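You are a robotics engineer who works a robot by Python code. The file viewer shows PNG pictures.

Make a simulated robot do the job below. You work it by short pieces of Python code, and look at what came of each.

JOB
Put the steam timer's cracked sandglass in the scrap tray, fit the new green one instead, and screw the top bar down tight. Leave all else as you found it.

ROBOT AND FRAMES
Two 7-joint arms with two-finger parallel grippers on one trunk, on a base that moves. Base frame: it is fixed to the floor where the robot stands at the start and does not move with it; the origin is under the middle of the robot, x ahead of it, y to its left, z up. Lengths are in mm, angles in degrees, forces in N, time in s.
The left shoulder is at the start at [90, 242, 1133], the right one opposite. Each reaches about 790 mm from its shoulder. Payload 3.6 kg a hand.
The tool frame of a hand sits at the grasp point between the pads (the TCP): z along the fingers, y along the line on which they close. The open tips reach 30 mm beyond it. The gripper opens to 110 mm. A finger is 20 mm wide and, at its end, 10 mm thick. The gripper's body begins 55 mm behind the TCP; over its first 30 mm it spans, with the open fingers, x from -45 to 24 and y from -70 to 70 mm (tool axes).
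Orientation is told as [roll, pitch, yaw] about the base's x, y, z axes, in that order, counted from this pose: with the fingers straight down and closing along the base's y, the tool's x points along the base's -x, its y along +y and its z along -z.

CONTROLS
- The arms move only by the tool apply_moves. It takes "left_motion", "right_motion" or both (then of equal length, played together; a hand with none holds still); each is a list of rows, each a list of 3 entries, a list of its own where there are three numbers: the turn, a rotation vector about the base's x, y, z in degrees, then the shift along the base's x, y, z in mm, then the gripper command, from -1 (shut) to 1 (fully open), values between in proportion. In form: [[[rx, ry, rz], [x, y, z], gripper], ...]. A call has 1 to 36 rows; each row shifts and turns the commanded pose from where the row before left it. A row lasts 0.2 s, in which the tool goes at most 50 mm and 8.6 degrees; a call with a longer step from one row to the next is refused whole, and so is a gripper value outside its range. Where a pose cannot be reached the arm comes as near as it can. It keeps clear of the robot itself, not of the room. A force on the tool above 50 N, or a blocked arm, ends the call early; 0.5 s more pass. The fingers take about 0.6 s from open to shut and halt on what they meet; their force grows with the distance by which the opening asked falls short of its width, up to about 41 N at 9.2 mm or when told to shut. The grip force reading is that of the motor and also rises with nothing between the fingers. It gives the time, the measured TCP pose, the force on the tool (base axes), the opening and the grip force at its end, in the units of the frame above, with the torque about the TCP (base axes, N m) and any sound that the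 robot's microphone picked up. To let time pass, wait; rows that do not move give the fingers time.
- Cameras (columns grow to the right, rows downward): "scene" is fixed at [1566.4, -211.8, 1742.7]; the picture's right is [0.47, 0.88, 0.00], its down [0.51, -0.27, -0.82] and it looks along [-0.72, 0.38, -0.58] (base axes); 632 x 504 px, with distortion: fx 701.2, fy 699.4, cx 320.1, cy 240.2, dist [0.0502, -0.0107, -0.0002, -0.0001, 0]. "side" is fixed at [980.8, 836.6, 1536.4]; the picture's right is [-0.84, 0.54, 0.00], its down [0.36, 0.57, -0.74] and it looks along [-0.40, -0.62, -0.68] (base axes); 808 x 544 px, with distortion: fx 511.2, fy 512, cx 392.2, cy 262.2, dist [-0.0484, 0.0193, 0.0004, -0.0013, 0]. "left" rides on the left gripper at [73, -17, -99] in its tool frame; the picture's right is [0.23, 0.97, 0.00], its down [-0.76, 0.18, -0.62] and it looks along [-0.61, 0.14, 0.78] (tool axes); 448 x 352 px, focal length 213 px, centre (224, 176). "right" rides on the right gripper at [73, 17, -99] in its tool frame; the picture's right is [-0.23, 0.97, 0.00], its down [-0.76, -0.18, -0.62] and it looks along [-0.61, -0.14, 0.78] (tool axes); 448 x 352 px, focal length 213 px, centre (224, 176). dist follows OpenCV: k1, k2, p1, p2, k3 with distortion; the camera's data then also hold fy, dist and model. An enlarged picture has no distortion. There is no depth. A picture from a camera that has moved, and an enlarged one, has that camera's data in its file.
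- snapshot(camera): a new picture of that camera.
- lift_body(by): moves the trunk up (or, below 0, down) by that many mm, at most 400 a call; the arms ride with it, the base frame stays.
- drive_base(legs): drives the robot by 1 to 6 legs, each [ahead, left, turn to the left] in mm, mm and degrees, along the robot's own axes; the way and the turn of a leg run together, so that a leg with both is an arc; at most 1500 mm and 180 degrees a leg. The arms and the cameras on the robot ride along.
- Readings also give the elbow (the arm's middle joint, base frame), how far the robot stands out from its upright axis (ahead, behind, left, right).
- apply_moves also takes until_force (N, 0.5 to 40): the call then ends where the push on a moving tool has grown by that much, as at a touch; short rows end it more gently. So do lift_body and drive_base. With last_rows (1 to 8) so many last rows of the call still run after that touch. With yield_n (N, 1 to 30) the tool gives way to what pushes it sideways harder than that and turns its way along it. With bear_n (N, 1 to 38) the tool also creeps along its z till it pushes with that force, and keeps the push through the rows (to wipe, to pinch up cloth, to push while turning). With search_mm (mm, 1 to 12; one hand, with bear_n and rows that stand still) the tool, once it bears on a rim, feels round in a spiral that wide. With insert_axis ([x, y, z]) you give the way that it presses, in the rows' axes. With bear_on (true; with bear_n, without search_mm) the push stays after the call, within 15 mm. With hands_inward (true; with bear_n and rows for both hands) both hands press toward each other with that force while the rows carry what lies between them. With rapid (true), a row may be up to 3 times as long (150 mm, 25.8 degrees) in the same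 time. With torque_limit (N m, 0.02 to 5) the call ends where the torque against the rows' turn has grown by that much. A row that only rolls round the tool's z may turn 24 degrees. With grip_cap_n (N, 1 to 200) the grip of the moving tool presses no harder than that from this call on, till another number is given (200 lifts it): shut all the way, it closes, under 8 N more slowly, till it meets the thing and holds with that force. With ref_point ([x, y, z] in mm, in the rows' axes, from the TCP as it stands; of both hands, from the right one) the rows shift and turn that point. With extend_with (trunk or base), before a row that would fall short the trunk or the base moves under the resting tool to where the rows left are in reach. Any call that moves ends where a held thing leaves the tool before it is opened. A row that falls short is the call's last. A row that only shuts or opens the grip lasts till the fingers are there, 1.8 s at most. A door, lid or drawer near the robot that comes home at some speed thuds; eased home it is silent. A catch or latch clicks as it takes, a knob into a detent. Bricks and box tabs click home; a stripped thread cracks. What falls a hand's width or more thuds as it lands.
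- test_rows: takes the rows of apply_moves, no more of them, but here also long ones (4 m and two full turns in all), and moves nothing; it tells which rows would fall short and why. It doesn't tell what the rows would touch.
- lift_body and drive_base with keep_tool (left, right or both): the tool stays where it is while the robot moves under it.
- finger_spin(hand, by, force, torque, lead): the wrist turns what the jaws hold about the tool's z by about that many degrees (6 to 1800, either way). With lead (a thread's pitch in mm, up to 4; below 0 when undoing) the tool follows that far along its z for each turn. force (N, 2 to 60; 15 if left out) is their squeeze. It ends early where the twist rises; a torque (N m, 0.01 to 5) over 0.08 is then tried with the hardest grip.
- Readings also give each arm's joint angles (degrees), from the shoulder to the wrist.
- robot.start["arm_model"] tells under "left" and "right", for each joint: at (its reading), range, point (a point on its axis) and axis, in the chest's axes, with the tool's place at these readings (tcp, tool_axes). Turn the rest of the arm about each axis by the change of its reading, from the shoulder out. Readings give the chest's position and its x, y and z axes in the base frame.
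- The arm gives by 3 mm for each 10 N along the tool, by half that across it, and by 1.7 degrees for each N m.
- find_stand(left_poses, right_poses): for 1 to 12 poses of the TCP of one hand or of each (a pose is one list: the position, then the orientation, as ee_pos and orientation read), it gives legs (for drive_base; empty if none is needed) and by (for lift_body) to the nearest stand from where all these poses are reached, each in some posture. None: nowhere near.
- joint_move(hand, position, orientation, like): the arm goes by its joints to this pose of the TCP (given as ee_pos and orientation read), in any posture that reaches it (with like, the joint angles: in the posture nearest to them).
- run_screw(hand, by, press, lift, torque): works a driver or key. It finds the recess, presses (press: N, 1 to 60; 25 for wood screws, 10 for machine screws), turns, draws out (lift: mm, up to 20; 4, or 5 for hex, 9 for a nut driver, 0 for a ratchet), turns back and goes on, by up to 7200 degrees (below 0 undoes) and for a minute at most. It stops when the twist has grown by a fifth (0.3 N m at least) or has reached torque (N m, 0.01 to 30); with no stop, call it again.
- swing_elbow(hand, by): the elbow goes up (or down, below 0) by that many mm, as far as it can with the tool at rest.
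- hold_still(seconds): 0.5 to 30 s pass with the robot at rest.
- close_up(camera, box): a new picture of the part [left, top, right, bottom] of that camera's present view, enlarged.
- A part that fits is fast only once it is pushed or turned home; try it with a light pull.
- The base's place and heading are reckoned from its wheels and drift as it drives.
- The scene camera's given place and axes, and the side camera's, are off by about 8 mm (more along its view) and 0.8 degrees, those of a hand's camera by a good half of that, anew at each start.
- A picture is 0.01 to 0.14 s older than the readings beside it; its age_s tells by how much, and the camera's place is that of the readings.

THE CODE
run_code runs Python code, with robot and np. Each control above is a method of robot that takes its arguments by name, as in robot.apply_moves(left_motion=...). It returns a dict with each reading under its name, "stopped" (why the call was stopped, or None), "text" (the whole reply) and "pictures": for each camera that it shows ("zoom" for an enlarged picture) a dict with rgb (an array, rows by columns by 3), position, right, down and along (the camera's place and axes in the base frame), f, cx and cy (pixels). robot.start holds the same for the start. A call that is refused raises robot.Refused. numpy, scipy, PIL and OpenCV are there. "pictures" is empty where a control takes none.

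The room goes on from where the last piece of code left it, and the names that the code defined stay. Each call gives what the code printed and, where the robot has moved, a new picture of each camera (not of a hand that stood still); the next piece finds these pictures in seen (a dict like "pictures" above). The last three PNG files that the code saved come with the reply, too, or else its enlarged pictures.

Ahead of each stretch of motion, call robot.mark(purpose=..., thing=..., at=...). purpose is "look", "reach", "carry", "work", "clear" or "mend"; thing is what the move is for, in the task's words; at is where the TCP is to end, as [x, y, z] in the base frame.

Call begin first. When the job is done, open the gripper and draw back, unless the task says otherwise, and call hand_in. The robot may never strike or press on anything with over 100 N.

Request:
begin()

```text
The code runs in /workdir/runs/start0.
clock: 0.0
left_ee_pos: [348.5, 287.8, 1075.0]
left_orientation: [0.0, 0.1, 0.1]
left_contact_force: [-0.2, -0.5, 0.9]
left_torque: [0.05, 0.02, -0.01]
left_opening: 109.9
left_grasp_force: 0.2
left_joint angles: [116.2, 70.6, -76.3, 133.0, 163.7, -135.1, 116.9]
left_elbow: [213.1, 528.5, 1174.7]
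right_ee_pos: [411.5, -28.8, 1158.6]
right_orientation: [0.0, 0.1, 0.0]
right_contact_force: [-0.6, 0.8, -1.2]
right_torque: [0.02, -0.02, -0.04]
right_opening: 110.0
right_grasp_force: 0.0
right_joint angles: [139.9, 17.2, -95.6, 97.3, -89.3, 112.0, -137.8]
right_elbow: [331.2, -304.4, 1322.9]
trunk travel left (down, up): [-250.0, 513.0]
robot x, y, heading: [-1.0, -2.8, 0.3]
stands out: [470.0, 276.0, 593.0, 364.0]
chest position: [70.3, -0.0, 1137.5]
chest axes: [[0.9805, 0.0, -0.1964], [0.0, 1.0, -0.0001], [0.1964, 0.0001, 0.9805]]
at 0 s; pictures: scene, right, left, side
```

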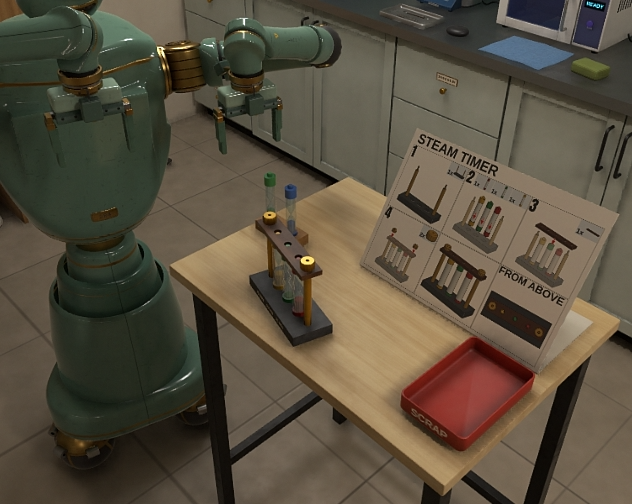

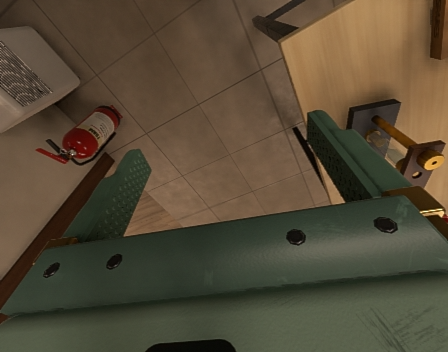

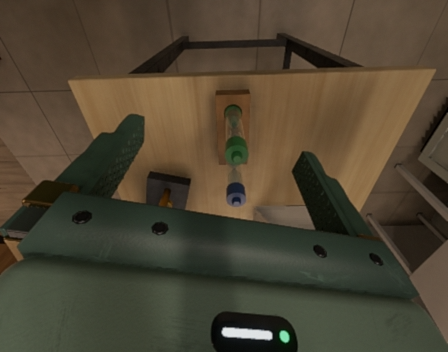

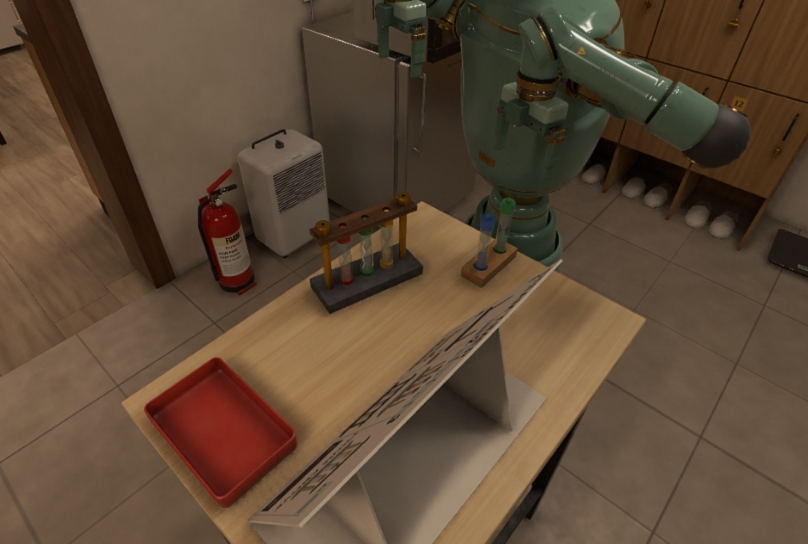

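```python
from PIL import Image
def save(p,name):
    Image.fromarray(np.asarray(p['rgb']).astype(np.uint8)).save(name)
def cu(cam,box,name):
    r=robot.close_up(camera=cam,box=box); p=r['pictures']['zoom']; save(p,name); return p
z1=cu('scene',[355,120,625,370],'card.png')
z2=cu('scene',[235,195,355,350],'timer_scene.png')
z3=cu('side',[300,180,440,320],'timer_side.png')
print({k:v for k,v in z1.items() if k!='rgb'}, z1['rgb'].shape)
print(robot.start.keys())
print(robot.start['arm_model'])
```

```text
{'position': array([1566.4, -211.8, 1742.7]), 'right': array([0.4682, 0.8836, 0.    ]), 'down': array([ 0.5116, -0.2711, -0.8153]), 'along': array([-0.7204,  0.3817, -0.579 ]), 'f': 1413.3, 'cx': -23.8, 'cy': 242.3, 'age_s': 0.032} (504, 632, 3)
dict_keys(['stopped', 'text', 'clock', 'left_ee_pos', 'left_orientation', 'left_contact_force', 'left_torque', 'left_opening', 'left_grasp_force', 'left_joint angles', 'left_elbow', 'right_ee_pos', 'right_orientation', 'right_contact_force', 'right_torque', 'right_opening', 'right_grasp_force', 'right_joint angles', 'right_elbow', 'trunk travel left (down, up)', 'robot x, y, heading', 'stands out', 'chest position', 'chest axes', 'pictures', 'arm_model'])
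{'left': {'at': [116.22, 70.61, -76.31, 132.97, 163.74, -135.14, 116.89], 'range': [[-66.0, 170.0], [-23.0, 147.0], [-147.0, 147.0], [2.0, 144.0], [-164.0, 164.0], [-164.0, 164.0], [-172.0, 172.0]], 'point': [[19.4, 173.5, 0.2], [19.4, 241.6, 0.2], [47.2, 329.8, 14.0], [133.2, 526.4, 64.1], [183.4, 459.1, 111.9], [246.5, 287.0, 180.8], [257.3, 287.0, 126.8]], 'axis': [[0.0, -1.0, -0.0001], [-0.4423, -0.0001, 0.8969], [-0.2978, -0.9433, -0.147], [0.6299, -0.0785, -0.7727], [-0.3219, 0.879, -0.3517], [-0.856, 0.3909, 0.3383], [-0.1967, 0.0002, 0.9805]], 'slides': [False, False, False, False, False, False, False], 'tcp': [283.9, 287.0, -5.5], 'tool_axes': [[-0.9805, -0.001, -0.1967], [-0.001, 1.0, -0.0004], [0.1967, -0.0002, -0.9805]]}, 'right': {'at': [139.9, 17.24, -95.6, 97.29, -89.32, 112.05, -137.81], 'range': [[-66.0, 170.0], [-23.0, 147.0], [-147.0, 147.0], [2.0, 144.0], [-164.0, 164.0], [-164.0, 164.0], [-172.0, 172.0]], 'point': [[19.4, -173.8, 0.2], [19.4, -241.9, 0.1], [76.9, -269.6, 68.5], [218.9, -306.7, 232.9], [254.7, -221.4, 261.0], [290.8, -29.4, 274.6], [301.6, -29.4, 220.6]], 'axis': [[0.0, -1.0, -0.0001], [0.7653, 0.0001, -0.6437], [0.6148, -0.2965, 0.7308], [-0.743, 0.0931, 0.6628], [0.1845, 0.9804, 0.0691], [-0.4724, 0.6416, -0.6043], [0.1959, 0.0003, -0.9806]], 'slides': [False, False, False, False, False, False, False], 'tcp': [328.0, -29.3, 88.2], 'tool_axes': [[-0.9806, -0.0001, -0.1959], [-0.0002, 1.0, 0.0002], [0.1959, 0.0003, -0.9806]]}}
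at 0 s; pictures: card.png, timer_scene.png, timer_side.png
```

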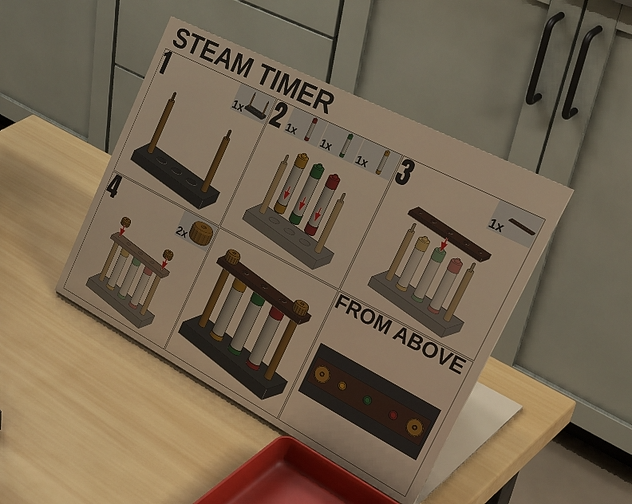

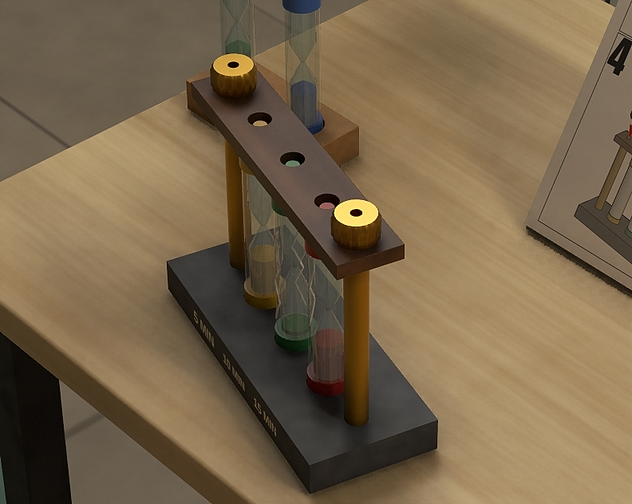

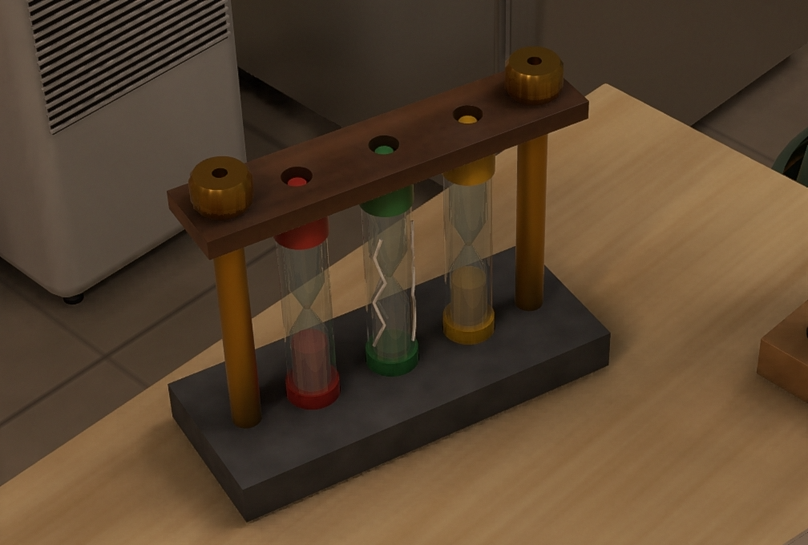

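```python
a=cu('scene',[385,140,530,260],'a.png')
b=cu('scene',[365,200,560,355],'b.png')
z4=cu('side',[445,185,535,295],'c.png')
```

```text
at 0 s; pictures: a.png, b.png, c.png
```

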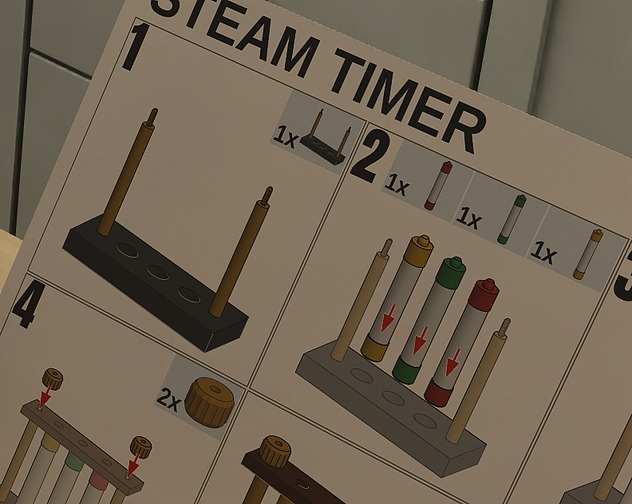

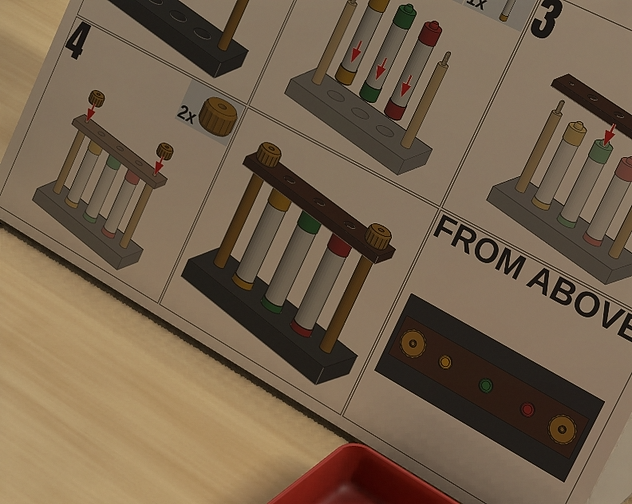

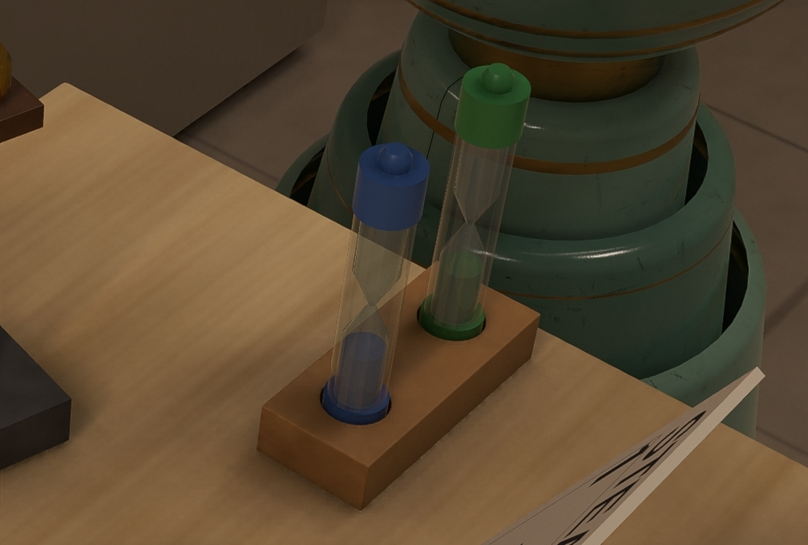

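```python
import cv2
def ray(p,u,v):
    if 'dist' in p and p.get('dist') is not None:
        K=np.array([[p['f'],0,p['cx']],[0,p.get('fy',p['f']),p['cy']],[0,0,1.]])
        x,y=cv2.undistortPoints(np.array([[[u,v]]],float),K,np.array(p['dist'],float))[0,0]
    else:
        x,y=(u-p['cx'])/p['f'],(v-p['cy'])/p['f']
    d=np.array(p['along'])+x*np.array(p['right'])+y*np.array(p['down'])
    return np.array(p['position'],float),d/np.linalg.norm(d)
def proj(p,P):
    d=np.array(P,float)-p['position']
    z=d@p['along']; x=d@p['right']/z; y=d@p['down']/z
    if p.get('dist') is not None:
        k1,k2,p1,p2,k3=p['dist']; r2=x*x+y*y; s=1+k1*r2+k2*r2*r2+k3*r2**3
        x,y=x*s+2*p1*x*y+p2*(r2+2*x*x), y*s+p1*(r2+2*y*y)+2*p2*x*y
    return np.array([p['cx']+p['f']*x,p['cy']+p.get('fy',p['f'])*y])
def tri(*obs):
    A=np.zeros((3,3));bb=np.zeros(3);rs=[]
    for p,u,v in obs:
        o,d=ray(p,u,v);M=np.eye(3)-np.outer(d,d);A+=M;bb+=M@o;rs.append((o,M))
    X=np.linalg.solve(A,bb)
    return X.round(1),[round(float(np.linalg.norm(M@(X-o))),1) for o,M in rs]
def onz(p,u,v,z):
    o,d=ray(p,u,v);return (o+d*(z-o[2])/d[2]).round(1)
np.set_printoptions(suppress=True,precision=2)
pts={'nutA(yellow)':((233,64),(534,61)),'nutB(red)':((356,212),(220,173)),
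'holeY':((259,119),(468,114)),'holeG':((292,159),(384,144)),'holeR':((326,201),(296,176)),
'barcorner B+y top':((405,244),(209,243)),'barcorner B-y top':((336,265),(168,191)),
'base B+y top':((438,419),(246,489)),'base B+y bot':((437,448),(248,521)),'base B-y top':((309,464),(169,384)),
'table corner':((-20,205),(604,84))}
for k,(s,t) in pts.items(): print(k,tri((z2,*s),(z3,*t)))
S=robot.start['pictures']
for k in S: print(k,{a:b for a,b in S[k].items() if a!='rgb'})
z5=cu('scene',[240,165,330,255],'a.png')
z6=cu('left',[180,70,300,220],'b.png')
z7=cu('right',[330,80,448,200],'c.png')
```

```text
nutA(yellow) (array([ 560.4,  218.2, 1019.5]), [6.8, 6.8])
nutB(red) (array([ 718.2,  216.9, 1020. ]), [6.0, 6.0])
holeY (array([ 595.5,  217.6, 1003.2]), [6.6, 6.6])
holeG (array([ 639.2,  217.3, 1003.5]), [6.3, 6.3])
holeR (array([ 682.9,  216.7, 1003.7]), [6.3, 6.3])
barcorner B+y top (array([ 735.2,  237.1, 1003.4]), [5.9, 5.9])
barcorner B-y top (array([ 734.6,  196.7, 1003.7]), [6.0, 6.0])
base B+y top (array([739.5, 257.1, 874.4]), [6.8, 6.8])
base B+y bot (array([740.1, 256.6, 852.9]), [7.0, 7.0])
base B-y top (array([739.2, 176.7, 874.9]), [7.0, 7.0])
table corner (array([430.4,  94.7, 878.7]), [4.1, 4.1])
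scene {'position': array([1566.4, -211.8, 1742.7]), 'right': array([0.47, 0.88, 0.  ]), 'down': array([ 0.51, -0.27, -0.82]), 'along': array([-0.72,  0.38, -0.58]), 'f': 701.2, 'cx': 320.1, 'cy': 240.2, 'fy': 699.4, 'dist': array([ 0.05, -0.01, -0.  , -0.  ,  0.  ]), 'model': 'radial', 'age_s': 0.032}
right {'position': array([ 338.4,  -10.9, 1258.5]), 'right': array([ 0.23,  0.97, -0.  ]), 'down': array([ 0.76, -0.18,  0.62]), 'along': array([ 0.61, -0.14, -0.78]), 'f': 213.1, 'cx': 224.0, 'cy': 176.0, 'age_s': 0.054}
left {'position': array([ 276.6,  271.7, 1174. ]), 'right': array([-0.23,  0.97, -0.  ]), 'down': array([0.76, 0.18, 0.62]), 'along': array([ 0.61,  0.14, -0.78]), 'f': 213.1, 'cx': 224.0, 'cy': 176.0, 'age_s': 0.046}
side {'position': array([ 980.8,  836.6, 1536.4]), 'right': array([-0.84,  0.54,  0.  ]), 'down': array([ 0.36,  0.57, -0.74]), 'along': array([-0.4 , -0.62, -0.68]), 'f': 511.2, 'cx': 392.2, 'cy': 262.2, 'fy': 512.0, 'dist': array([-0.05,  0.02,  0.  , -0.  ,  0.  ]), 'model': 'radial', 'age_s': 0.043}
at 0 s; pictures: a.png, b.png, c.png
```

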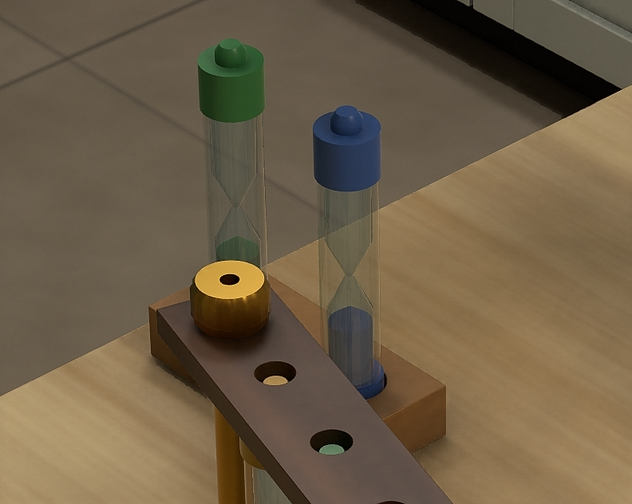

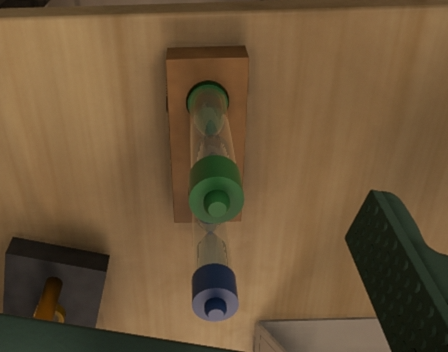

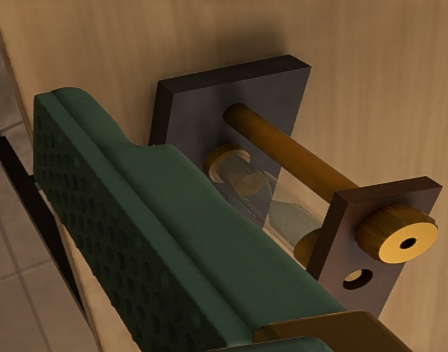

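```python
print(tri((z2,233,64),(z3,534,61),(z7,408,243)))
print(tri((z3,534,61),(z7,408,243)),tri((z2,233,64),(z7,408,243)))
print('green tip',tri((z5,230,44),(z4,499,68),(z6,217,208)),tri((z5,230,44),(z4,499,68)))
print('blue tip',tri((z5,346,111),(z4,396,149),(z6,215,312)),tri((z5,346,111),(z4,396,149)))
g1=cu('scene',[200,70,300,170],'a.png')
g2=cu('scene',[35,70,150,185],'b.png')
g3=cu('side',[480,75,590,185],'c.png')
```

```text
(array([ 561.5,  221.2, 1022.6]), [7.1, 7.8, 4.7])
(array([ 567.7,  228.7, 1020.4]), [2.6, 2.6]) (array([ 557.1,  218.5, 1027.6]), [3.1, 3.1])
green tip (array([385. , 304.3, 999.2]), [10.1, 7.5, 6.5]) (array([379.7, 299.9, 994.4]), [7.6, 7.6])
blue tip (array([447.2, 321. , 997.6]), [9.0, 7.8, 5.3]) (array([444.4, 317.5, 994.4]), [7.6, 7.6])
at 0 s; pictures: a.png, b.png, c.png
```

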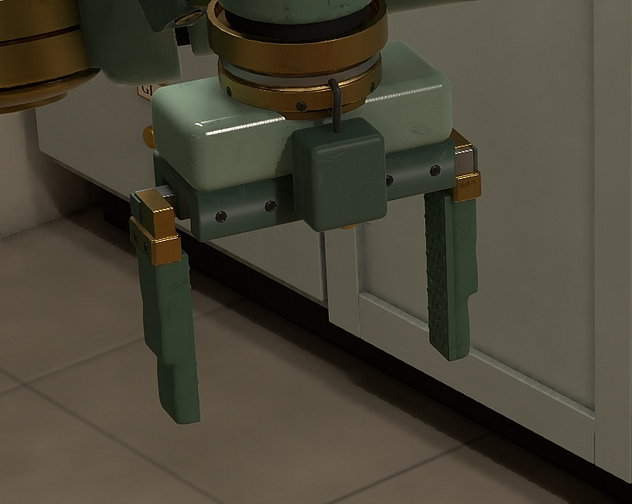

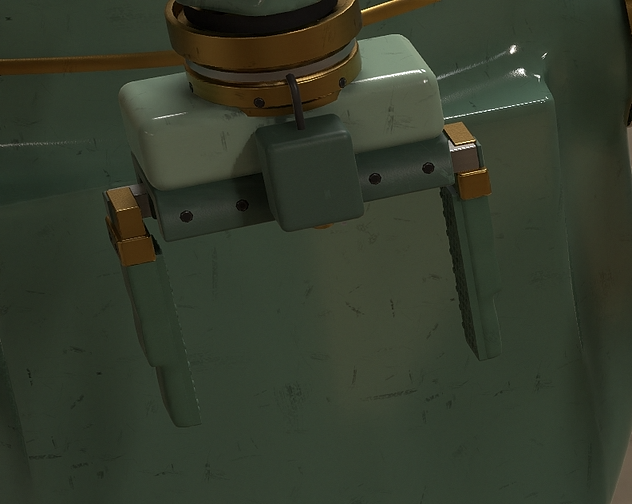

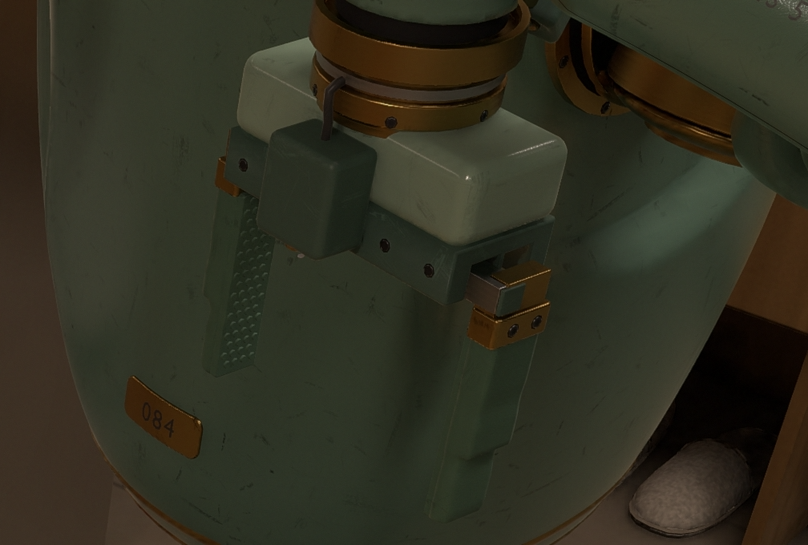

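```python
L=np.array(robot.start['left_ee_pos']);Rr=np.array(robot.start['right_ee_pos'])
for nm,g,T in(('g1',g1,L),('g2',g2,Rr),('g3',g3,L)):
    print(nm,[proj(g,T+[10,dy,-30]).round(0) for dy in(-65,-55,55,65)])
g4=cu('side',[360,0,450,90],'a.png')
t1=cu('scene',[385,300,632,500],'b.png')
t2=cu('side',[110,340,330,530],'c.png')
print([proj(g4,Rr+[10,dy,-30]).round(0) for dy in(-65,-55,55,65)])
```

```text
g1 [array([223., 448.]), array([246., 443.]), array([489., 383.]), array([511., 378.])]
g2 [array([223., 451.]), array([248., 445.]), array([519., 383.]), array([543., 377.])]
g3 [array([208., 370.]), array([225., 381.]), array([431., 515.]), array([451., 528.])]
[array([249., 354.]), array([263., 363.]), array([437., 469.]), array([454., 480.])]
at 0 s; pictures: a.png, b.png, c.png
```

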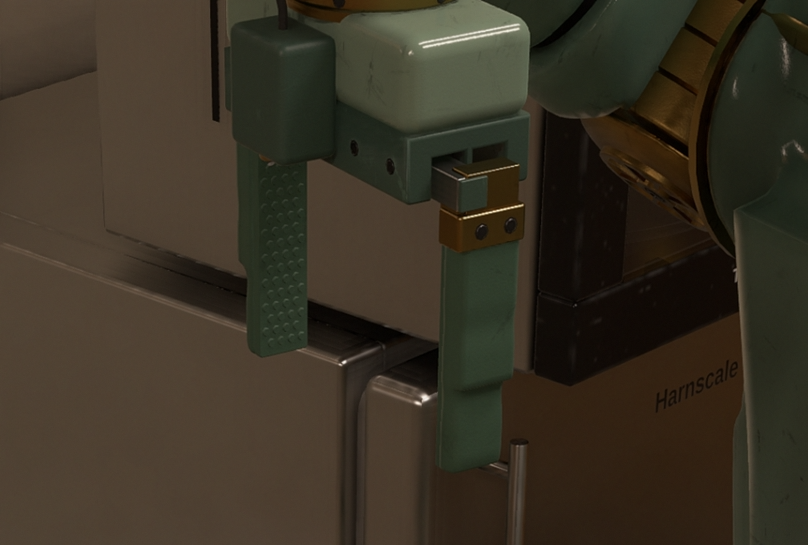

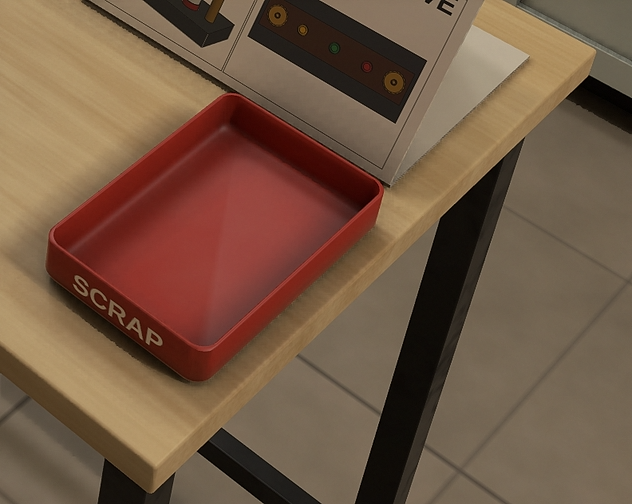

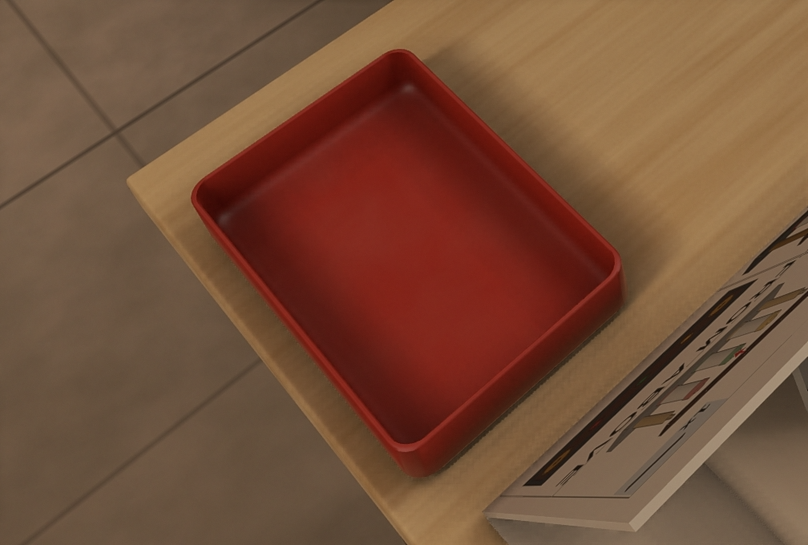

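```python
from scipy.optimize import least_squares
from scipy.spatial.transform import Rotation as Rot
CAMS=['scene','side','left','right']
CORR={c:np.zeros(6) for c in CAMS}
def fix(cam,p,c=None):
    c=CORR[cam] if c is None else c
    R=np.array([p['right'],p['down'],p['along']],float).T
    R2=R@Rot.from_rotvec(np.radians(c[:3])).as_matrix()
    q=dict(p);q['right'],q['down'],q['along']=R2.T;q['position']=np.array(p['position'])+R@c[3:]
    return q
OBS=[] # name, cam, pic, u,v, sigma px
KNOWN={}
def ob(n,cam,p,u,v,s=1.5): OBS.append((n,cam,{k:v_ for k,v_ in p.items() if k!='rgb'},u,v,s))
for k,(s,t) in pts.items():
    if k!='table corner':
        ob(k,'scene',z2,*s);ob(k,'side',z3,*t)
ob('nutA(yellow)','right',z7,408,243)
ob('gtip','scene',z5,230,44);ob('gtip','side',z4,499,68);ob('gtip','left',z6,217,209)
ob('btip','scene',z5,346,111);ob('btip','side',z4,396,149);ob('btip','left',z6,215,313)
ob('base A-y top','scene',z2,167,260);ob('base A-y top','right',z7,158,81,2.5);ob('base A-y top','left',z6,5,253,2.5)
ob('base A+y top','side',z3,610,334);ob('base A+y top','right',z7,311,66);ob('base A+y top','left',z6,106,271)
ob('base A+y bot','side',z3,609,364);ob('base A+y bot','right',z7,291,54);ob('base A+y bot','left',z6,110,255)
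ob('bar A+y top','side',z3,588,99);ob('bar A+y top','right',z7,443,187)
ob('bar A-y top','scene',z5,157,310);ob('bar A-y top','right',z7,346,203,3)
ob('rack near+y top','side',z4,540,315);ob('rack near+y top','left',z6,248,57)
ob('rack far+y top','side',z4,366,468);ob('rack far+y top','scene',z5,446,387);ob('rack far+y top','left',z6,241,222,3)
ob('rack far+y bot','side',z4,362,509);ob('rack far+y bot','scene',z5,445,436)
ob('rack far-y top','side',z4,261,407);ob('rack far-y top','left',z6,174,222)
ob('rack near-y top','scene',z5,149,306);ob('rack near-y top','left',z6,166,59)
ob('tab far-y','scene',t1,154,470,2);ob('tab far-y','side',t2,128,180,2)
ob('tab near-y','side',z3,604,84,3);ob('tab near-y','scene',S['scene'],170,265,1);ob('tab near-y','left',S['left'],68,80,1);ob('tab near-y','right',S['right'],280,41,1)
ob('tab near+y','side',S['side'],645,319,1);ob('tab near+y','scene',S['scene'],348,177,1);ob('tab near+y','left',S['left'],436,69,1)
for n,T,lst in(('L',L,[('scene',g1,[(176,424),(200,420),(449,361),(470,357)]),('side',g3,[(203,369),(218,378),(430,512),(445,521)])]),
               ('R',Rr,[('scene',g2,[(178,428),(201,425),(479,361),(501,357)]),('side',g4,[(247,349),(260,357),(439,465),(453,472)])])):
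    for cam,g,uv in lst:
        for dy,(u,v) in zip((-64,-55,55,64),uv):
            KNOWN[n+str(dy)]=T+[10,dy,-30]; ob(n+str(dy),cam,g,u,v,4)
def BA(verbose=True):
    names=sorted({o[0] for o in OBS if o[0] not in KNOWN})
    X0=[tri(*[(fix(o[1],o[2]),o[3],o[4]) for o in OBS if o[0]==n])[0] for n in names]
    def unpack(x): return {c:x[6*i:6*i+6] for i,c in enumerate(CAMS)},{**KNOWN,**{n:x[24+3*i:27+3*i] for i,n in enumerate(names)}}
    def res(x):
        C,P=unpack(x);r=[]
        for n,cam,p,u,v,s in OBS: r+=list((proj(fix(cam,p,C[cam]),P[n])-[u,v])/s)
        for c in CAMS:
            k=1 if c in('scene','side') else .55
            r+=list(C[c]/(k*np.array([.5,.5,.5,5,5,8])))
        return np.array(r)
    s=least_squares(res,np.concatenate([CORR[c] for c in CAMS]+X0),loss='soft_l1',f_scale=2)
    C,P=unpack(s.x);CORR.update(C)
    sd=np.sqrt(np.diag(np.linalg.inv(s.jac.T@s.jac)))
    if verbose:
        for c in CAMS: print(c,C[c])
        for i,n in enumerate(names): print(n,P[n].round(1),sd[24+3*i:27+3*i].round(1))
        r=res(s.x)
        for i,o in enumerate(OBS):
            if np.abs(r[2*i:2*i+2]).max()>1.8: print('  bad',o[0],o[1],r[2*i:2*i+2]*o[5])
    return P
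P=BA()
```

```text
scene [-0.34  0.66 -0.    0.45  0.04  3.45]
side [ 0.04  0.18 -0.19 -1.03  2.8  -0.1 ]
left [ 0.04  0.2  -0.05 -1.8   0.51 -3.18]
right [-0.13  0.05  0.03  2.36  1.18  6.85]
bar A+y top [ 552.6  248.2 1003.6] [1.2 1.1 1.1]
bar A-y top [ 552.6  208.4 1002.8] [1.5 0.9 1.2]
barcorner B+y top [ 741.3  245.9 1001.8] [1.4 1.2 1.5]
barcorner B-y top [ 740.5  205.7 1002. ] [1.4 1.2 1.4]
base A+y bot [547.5 269.2 853.1] [1.2 1.1 1.3]
base A+y top [547.8 268.8 873.3] [1.2 1.  1.3]
base A-y top [542.8 189.  871.7] [1.8 1.3 1.7]
base B+y bot [746.3 265.3 851.6] [1.5 1.3 1.7]
base B+y top [745.7 265.8 873.1] [1.5 1.3 1.7]
base B-y top [745.1 185.8 873.4] [1.5 1.3 1.6]
btip [455.  327.5 994.4] [1.  0.8 0.9]
gtip [391.5 310.6 994.9] [1.  0.8 0.9]
holeG [ 646.4  226.8 1002.3] [1.3 1.1 1.3]
holeR [ 689.6  225.9 1002.3] [1.3 1.1 1.4]
holeY [ 603.3  227.4 1002.2] [1.2 1.  1.2]
nutA(yellow) [ 568.9  228.5 1018.9] [1.1 0.9 1. ]
nutB(red) [ 724.4  225.9 1018.4] [1.4 1.2 1.4]
rack far+y bot [473.5 358.1 849.4] [1.3 1.  1.3]
rack far+y top [475.1 358.2 873. ] [1.2 1.  1.2]
rack far-y top [487.8 310.8 872.8] [1.2 1.1 1.4]
rack near+y top [359.9 328.  873.2] [1.3 1.1 1.3]
rack near-y top [372. 280. 874.] [1.3 1.  1.3]
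tab far-y [1101.8  253.1  846.1] [2.1 2.1 2.8]
tab near+y [273.4 576.2 848.9] [2.  1.9 2.2]
tab near-y [408.7  68.9 847.9] [1.5 1.4 1.8]
  bad base A-y top right [13.76  4.66]
  bad base A-y top left [ 0.93 -4.89]
at 0 s; pictures: none, as the robot has not moved
```

```python
sc=fix('scene',S['scene']);sd=fix('side',S['side']);lf=fix('left',S['left']);rt=fix('right',S['right'])
print('card top L',tri((sc,417,128),(sd,560,261)),'top R',tri((sc,620,212),(sd,302,524)))
print('card bot L',onz(sc,360,265,850),'R',onz(sc,540,372,850))
T1=fix('scene',t1);T2=fix('side',t2)
for a,b in(((48,232),(400,48)),((205,352),(191,196)),((384,186),(405,451)),((230,93),(621,262))): print('tray',tri((T1,*a),(T2,*b)))
print('ext',onz(sd,237,292,0),onz(sd,257,287,0),'dehum',onz(sd,284,259,0),onz(sd,255,238,0),'door',onz(sd,174,281,0),onz(sd,143,288,0))
print('ext r',onz(rt,112,135,0),'dehum r',onz(rt,80,82,0))
print('legs',onz(sc,340,420,0),onz(rt,262,24,0),onz(lf,183,40,0),onz(lf,284,37,0))
print('casters',onz(sc,88,468,0),onz(sc,195,422,0))
print('fridge top corner', [onz(sd,398,66,z) for z in(800,850,900)],[onz(sd,303,29,z) for z in(800,850,900)])
a=cu('scene',[0,200,300,504],'a.png')
b=cu('side',[180,0,640,320],'b.png')
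```

```text
card top L (array([ 556.4,  558.2, 1113.4]), [0.8, 0.8]) top R (array([ 958.8,  671.5, 1115.8]), [0.9, 0.9])
card bot L [594.6 416.3 850. ] R [997.6 534.  850. ]
tray (array([949.2, 278.4, 885.2]), [0.9, 0.9])
tray (array([1069.6,  310.2,  882. ]), [0.8, 0.8])
tray (array([1018.9,  495.7,  884.4]), [0.5, 0.5])
tray (array([899.8, 462.8, 883. ]), [0.1, 0.1])
ext [ 724.8 -764.8    0. ] [ 642.7 -747.9    0. ] dehum [ 474.5 -850.3    0. ] [  530.5 -1059.3     0. ] door [ 932.4 -972.7    0. ] [ 1056.3 -1000.7     0. ]
ext r [ 822.1 -871.2    0. ] dehum r [ 487.  -865.9    0. ]
legs [319.3 548.6   0. ] [453.  152.4   0. ] [437.7 112.9   0. ] [318.  568.3   0. ]
casters [ 123.8 -181.3    0. ] [112.7 147.7   0. ]
fridge top corner [array([ -48.4, -735.3,  800. ]), array([  21.8, -628.2,  850. ]), array([  92. , -521.1,  900. ])] [array([   73.2, -1301.8,   800. ]), array([  135.1, -1156.1,   850. ]), array([  197.1, -1010.4,   900. ])]
at 0 s; pictures: a.png, b.png
```

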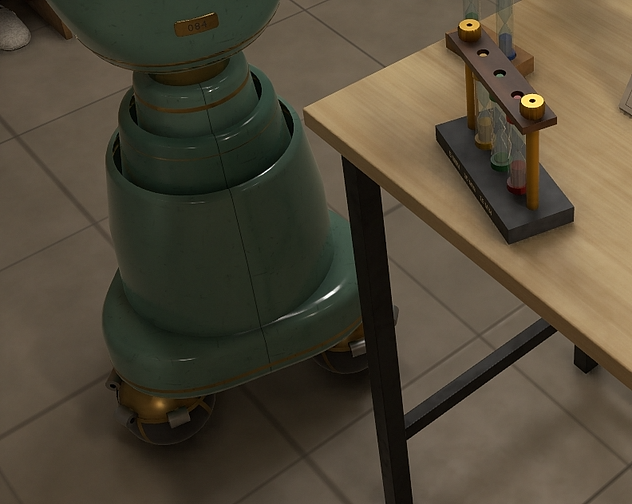

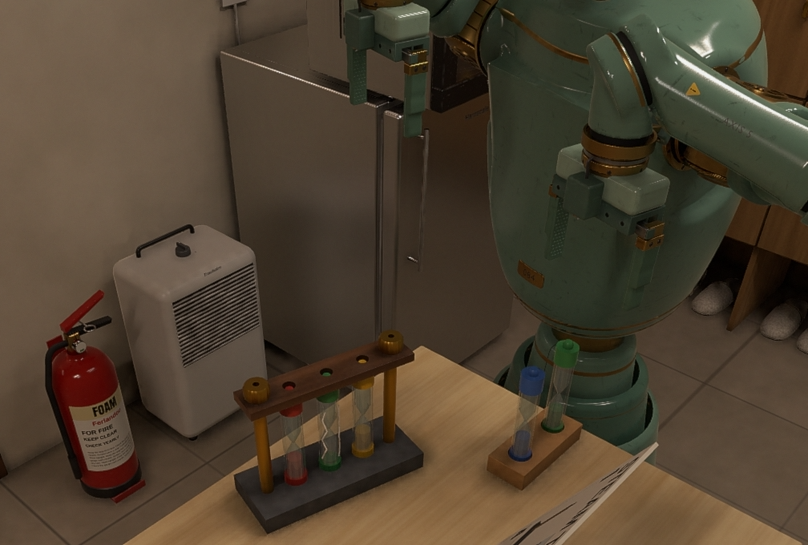

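```python
B=fix('side',b)
print('fridge bottom',onz(B,265,340,0),onz(B,300,362,0),onz(B,510,333,0),onz(B,445,370,0))
AM=robot.start['arm_model']
R0=np.diag([-1.,1,-1])
def Rori(o): return Rot.from_euler('xyz',o,degrees=True).as_matrix()@R0
def fk(h,q):
    m=AM[h];R=np.eye(3);t=np.zeros(3);pp=[]
    for i in range(7):
        a=np.array(m['axis'][i]);a=a/np.linalg.norm(a);p=np.array(m['point'][i])
        pp.append(R@p+t)
        Ri=Rot.from_rotvec(a*np.radians(q[i]-m['at'][i])).as_matrix()
        t=R@(p-Ri@p)+t;R=R@Ri
    return R@np.array(m['tcp'])+t,R@np.array(m['tool_axes']).T,pp
def chest(x,y,h,dz=0):
    Rz=Rot.from_euler('z',h,degrees=True).as_matrix()
    return np.array([x,y,dz])+Rz@np.array([70.3,0,1137.5]),Rz@np.array(robot.start['chest axes']).T
def ik(h,ch,pos,ori,q0):
    c,Rc=ch;pt=Rc.T@(np.array(pos)-c);Rt=Rc.T@Rori(ori);rg=np.array(AM[h]['range']);q0=np.clip(np.array(q0,float),rg[:,0]+.01,rg[:,1]-.01)
    def f(q):
        p,R,_=fk(h,q)
        return np.r_[p-pt,np.degrees(Rot.from_matrix(R@Rt.T).as_rotvec())*4,(q-q0)*.02]
    s=least_squares(f,q0,bounds=(rg[:,0],rg[:,1]))
    return s.x,np.linalg.norm(s.fun[:6]),c+Rc@fk(h,s.x)[2][3]
for h in('left','right'):
    c,Rc=chest(0,0,0);p,R,pp=fk(h,AM[h]['at']);print(c+Rc@p,(Rc@R).round(2),[(c+Rc@x).round(0) for x in pp])
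LP={'nutA':[569,228,1034],'bar':[646,227,1018],'barup':[646,227,1070]}
RP={'nutB':[724,226,1034],'mid':[646,227,1000],'tray':[975,370,990],'spare':[391,311,1000],'spareup':[391,311,1130]}
for st in((560,-200,105),(560,-190,100),(580,-170,110)):
    ch=chest(*st);print(st)
    for h,PP,yaw in(('left',LP,0),('right',RP,180)):
        q=AM[h]['at']
        c,Rc=ch;p0=c+Rc@fk(h,q)[0];y0=st[2]
        for n,p in PP.items():
            for s in np.linspace(0,1,9)[1:]:
                q,e,el=ik(h,ch,p0+(np.array(p)-p0)*s,[0,0,y0+(yaw-y0)*s],q)
            p0=np.array(p);y0=yaw
            print('  ',h,n,q.round(0),round(e,1),el.round(0))
print(robot.find_stand(left_poses=[p+[0,0,0] for p in LP.values()],right_poses=[p+[0,0,180] for p in RP.values()])['text'])
```

```text
fridge bottom [   91.8 -1163.9     0. ] [   55.1 -1007.6     0. ] [-572.5 -791.2    0. ] [-288.5 -745.3    0. ]
[ 347.58  287.   1076.32] [[-1. -0.  0.]
 [-0.  1. -0.]
 [-0. -0. -1.]] [array([  89.,  174., 1134.]), array([  89.,  242., 1134.]), array([ 119.,  330., 1142.]), array([ 213.,  526., 1174.]), array([ 272.,  459., 1211.]), array([ 348.,  287., 1266.]), array([ 347.,  287., 1211.])]
[ 409.23  -29.29 1159.56] [[-1. -0. -0.]
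 [-0.  1.  0.]
 [ 0.  0. -1.]] [array([  89., -174., 1134.]), array([  89., -242., 1134.]), array([ 159., -270., 1190.]), array([ 331., -307., 1323.]), array([ 371., -221., 1343.]), array([ 409.,  -29., 1350.]), array([ 409.,  -29., 1295.])]
(560, -200, 105)
   left nutA [  92.  -14.  -63.   82.  146. -159.   55.] 0.0 [ 324.  135. 1101.]
   left bar [ 110.  -23.  -84.   66.  136. -117.   24.] 0.1 [ 377.  125. 1178.]
   left barup [ 124.  -23.  -90.   63.  149. -112.   17.] 1.1 [ 381.  108. 1240.]
   right nutB [ 163.   33. -147.  144.  -99.   61. -172.] 103.9 [ 885.  135. 1358.]
   right mid [ 160.   26. -147.  142.  -94.   48. -172.] 63.4 [ 843.  146. 1367.]
   right tray [ 130.   73. -147.  117. -159.   63. -172.] 263.1 [1028.  125. 1162.]
   right spare [ 136.    2. -125.   99.  -90.   57. -172.] 95.6 [ 687.  202. 1299.]
   right spareup [ 144.    8. -114.  100.  -90.   69. -172.] 132.3 [ 726.  184. 1336.]
(560, -190, 100)
   left nutA [  93.   -6.  -65.   91.  148. -155.   60.] 0.0 [ 313.  168. 1103.]
   left bar [  90.  -21.  -64.   76.  138. -157.   58.] 0.0 [ 392.  154. 1089.]
   left barup [ 100.  -21.  -63.   73.  147. -157.   58.] 0.0 [ 393.  157. 1139.]
   right nutB [ 164.   28. -147.  144.  -98.   53. -172.] 97.4 [ 885.  114. 1373.]
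   right mid [ 160.   18. -146.  140.  -90.   40. -172.] 64.6 [ 832.  128. 1380.]
   right tray [ 133.   65. -147.  120. -152.   65. -172.] 248.2 [1030.  123. 1191.]
   right spare [ 136.   -4. -123.   96.  -90.   56. -172.] 100.6 [ 691.  193. 1295.]
   right spareup [ 143.    3. -111.   98.  -90.   68. -172.] 136.4 [ 730.  175. 1334.]
(580, -170, 110)
   left nutA [  93.  -15.  -65.   87.  148. -158.   56.] 0.0 [ 321.  143. 1101.]
   left bar [ 117.  -23.  -90.   74.  139. -107.   21.] 0.9 [ 371.  132. 1207.]
   left barup [ 127.  -23.  -90.   70.  150. -107.   17.] 1.2 [ 377.  116. 1254.]
   right nutB [ 164.   33. -147.  144.  -92.   63. -172.] 99.9 [ 874.  189. 1362.]
   right mid [ 160.   29. -144.  144.  -90.   54. -172.] 46.3 [ 850.  200. 1360.]
   right tray [ 136.   69. -147.  133. -151.   91. -172.] 270.7 [1005.  205. 1187.]
   right spare [ 135.    5. -122.  101.  -90.   63. -172.] 78.2 [ 688.  250. 1296.]
   right spareup [ 143.   11. -110.  102.  -90.   75. -172.] 115.0 [ 727.  234. 1332.]
legs: None
by: None
at 0 s; pictures: scene, side
```

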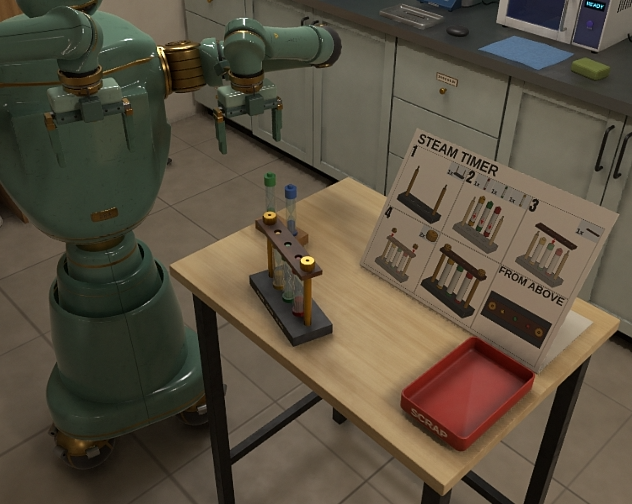

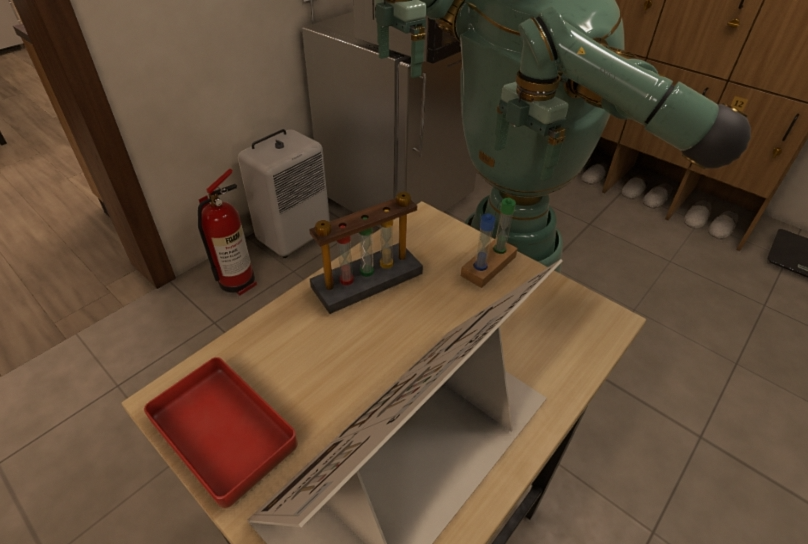

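```python
for st in((560,-200,100,0),(580,-190,100,100),(600,-170,105,100),(570,-180,95,100)):
    ch=chest(*st);print(st)
    for h,PP,yaw in(('left',LP,0),('right',RP,0)):
        q=AM[h]['at']
        c,Rc=ch;p0=c+Rc@fk(h,q)[0];y0=st[2]
        for n,p in PP.items():
            for s in np.linspace(0,1,9)[1:]:
                q,e,el=ik(h,ch,p0+(np.array(p)-p0)*s,[0,0,y0+(yaw-y0)*s],q)
            p0=np.array(p);y0=yaw
            print('  ',h,n,q.round(0),round(e,1),el.round(0))
print(robot.find_stand(left_poses=[p+[0,0,0] for p in LP.values()],right_poses=[p+[0,0,0] for p in RP.values()])['text'])
```

```text
(560, -200, 100, 0)
   left nutA [  93.   -7.  -64.   88.  147. -157.   58.] 0.0 [ 316.  158. 1102.]
   left bar [  89.  -22.  -62.   74.  137. -159.   57.] 0.0 [ 396.  143. 1089.]
   left barup [  99.  -22.  -62.   70.  146. -158.   57.] 0.0 [ 396.  146. 1138.]
   right nutB [ 132.   58. -107.  128. -105.  107.  -46.] 0.0 [1000.  137. 1224.]
   right mid [ 123.   43. -104.  125. -106.   99.  -32.] 0.0 [ 932.  192. 1221.]
   right tray [ 133.   72. -122.   85. -115.  107. -104.] 0.0 [1048.   90. 1183.]
   right spare [ 115.   -8. -101.   60. -104.  104.  -47.] 0.0 [ 663.  211. 1202.]
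   right spareup [ 129.  -13. -102.   45.  -99.  120.  -64.] 0.0 [ 641.  175. 1268.]
(580, -190, 100, 100)
   left nutA [  77.   -2.  -67.   96.  130. -153.   52.] 0.0 [ 314.  146. 1115.]
   left bar [  72.  -16.  -66.   82.  119. -153.   49.] 0.0 [ 394.  133. 1103.]
   left barup [  83.  -16.  -67.   82.  130. -152.   53.] 0.0 [ 388.  152. 1152.]
   right nutB [ 117.   55. -110.  132. -117.   95.  -33.] 0.0 [1004.  176. 1278.]
   right mid [ 109.   38. -107.  125. -119.   91.  -21.] 0.0 [ 927.  226. 1260.]
   right tray [ 116.   73. -119.   90. -112.   90.  -91.] 0.0 [1069.  105. 1250.]
   right spare [ 103.  -12. -103.   57. -110.   95.  -42.] 0.0 [ 662.  220. 1237.]
   right spareup [ 118.  -12.  -99.   54. -104.  108.  -50.] 0.0 [ 662.  208. 1313.]
(600, -170, 105, 100)
   left nutA [  76.   -4.  -68.   98.  131. -153.   52.] 0.0 [ 316.  142. 1113.]
   left bar [  72.  -18.  -68.   85.  121. -154.   50.] 0.0 [ 395.  132. 1100.]
   left barup [  82.  -18.  -68.   85.  132. -153.   54.] 0.0 [ 389.  152. 1150.]
   right nutB [ 117.   59. -110.  140. -118.   96.  -25.] 0.0 [1009.  218. 1274.]
   right mid [ 109.   41. -108.  131. -122.   92.  -13.] 0.0 [ 924.  270. 1258.]
   right tray [ 119.   85. -119.  101. -119.   94.  -88.] 0.0 [1094.  112. 1237.]
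   right spare [ 103.   -6. -102.   65. -112.   96.  -33.] 0.0 [ 672.  260. 1237.]
   right spareup [ 117.   -6.  -98.   63. -106.  108.  -42.] 0.0 [ 674.  249. 1315.]
(570, -180, 95, 100)
   left nutA [  78.    4.  -68.  103.  131. -149.   57.] 0.0 [ 303.  179. 1120.]
   left bar [  74.  -11.  -68.   89.  122. -150.   55.] 0.0 [ 382.  168. 1106.]
   left barup [  84.  -10.  -69.   89.  132. -149.   58.] 0.0 [ 379.  186. 1156.]
   right nutB [ 116.   49. -108.  130. -116.   94.  -34.] 0.0 [1002.  168. 1281.]
   right mid [ 108.   33. -107.  123. -119.   91.  -23.] 0.0 [ 927.  217. 1260.]
   right tray [ 114.   66. -118.   87. -110.   88.  -92.] 0.0 [1063.  104. 1255.]
   right spare [ 103.  -18. -103.   53. -109.   96.  -44.] 0.0 [ 658.  207. 1236.]
   right spareup [ 118.  -18.  -99.   50. -104.  109.  -53.] 0.0 [ 656.  196. 1312.]
legs: None
by: None
at 0 s; pictures: scene, side
```

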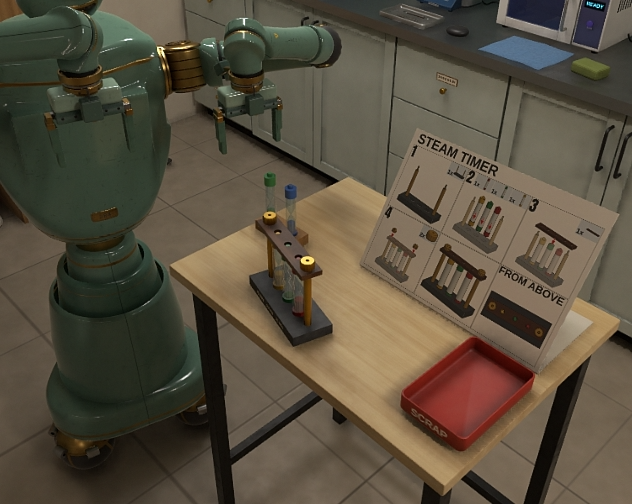

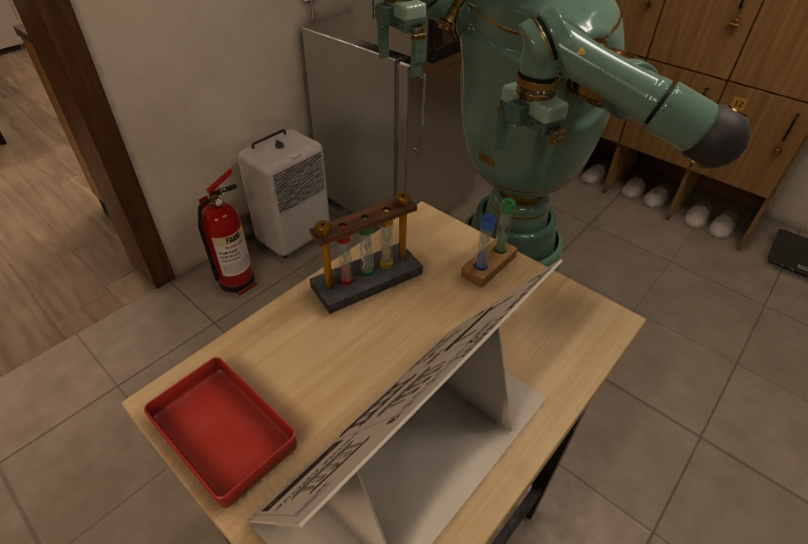

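```python
print('plate',tri((sc,104,214),(sd,487,160)))
def arc(cur,goal):
    th=goal[2]-cur[2];a=np.radians(cur[2]+th/2);d=np.array(goal[:2])-cur[:2]
    k=1/np.sinc(th/360)
    return [k*(np.cos(a)*d[0]+np.sin(a)*d[1]),k*(-np.sin(a)*d[0]+np.cos(a)*d[1]),th]
GOAL=[590,-180,102]
leg=np.array(arc(np.array(robot.start['robot x, y, heading']),GOAL));print(leg)
robot.mark(purpose='reach',thing='steam timer',at=[533,228,1159])
r=robot.drive_base(legs=[[float(x) for x in leg/3]])
cur=np.array(r['robot x, y, heading']);print(r['stopped'],cur)
leg2=np.array(arc(cur,GOAL));print(leg2,leg*2/3)
if r['stopped'] is None and np.linalg.norm(leg2[:2]-leg[:2]*2/3)<30:
    r=robot.drive_base(legs=[[float(x) for x in leg2]])
print(r['text'])
```

```text
plate (array([154.2,   0.8, 844.2]), [2.9, 2.9])
[ 266.33 -653.95  101.7 ]
None [ 144.6 -182.5   34.1]
[ 179.11 -437.32   67.9 ] [ 177.56 -435.97   67.8 ]
clock: 5.7
left_ee_pos: [227.1, 91.0, 1074.4]
left_orientation: [0.1, 0.1, 104.4]
left_contact_force: [0.9, 0.3, -0.6]
left_torque: [-0.02, 0.0, 0.03]
left_opening: 109.9
left_grasp_force: 0.0
left_joint angles: [116.2, 70.6, -76.3, 132.9, 163.7, -135.2, 116.9]
left_elbow: [28.3, -99.5, 1173.2]
right_ee_pos: [518.1, 229.8, 1158.8]
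right_orientation: [0.1, 0.1, 104.4]
right_contact_force: [0.1, 0.3, 0.0]
right_torque: [0.0, 0.01, -0.01]
right_opening: 110.0
right_grasp_force: 0.1
right_joint angles: [139.9, 17.2, -95.6, 97.3, -89.3, 112.1, -137.8]
right_elbow: [805.8, 221.6, 1322.3]
trunk travel left (down, up): [-250.0, 513.0]
robot x, y, heading: [595.0, -175.5, 104.3]
stands out: [470.0, 287.0, 593.0, 364.0]
chest position: [575.2, -105.8, 1136.1]
chest axes: [[-0.243, 0.9499, -0.1967], [-0.9688, -0.2478, 0.0], [-0.0487, 0.1906, 0.9805]]
cut short: leg 1
at 6 s; pictures: scene, right, left, side
```

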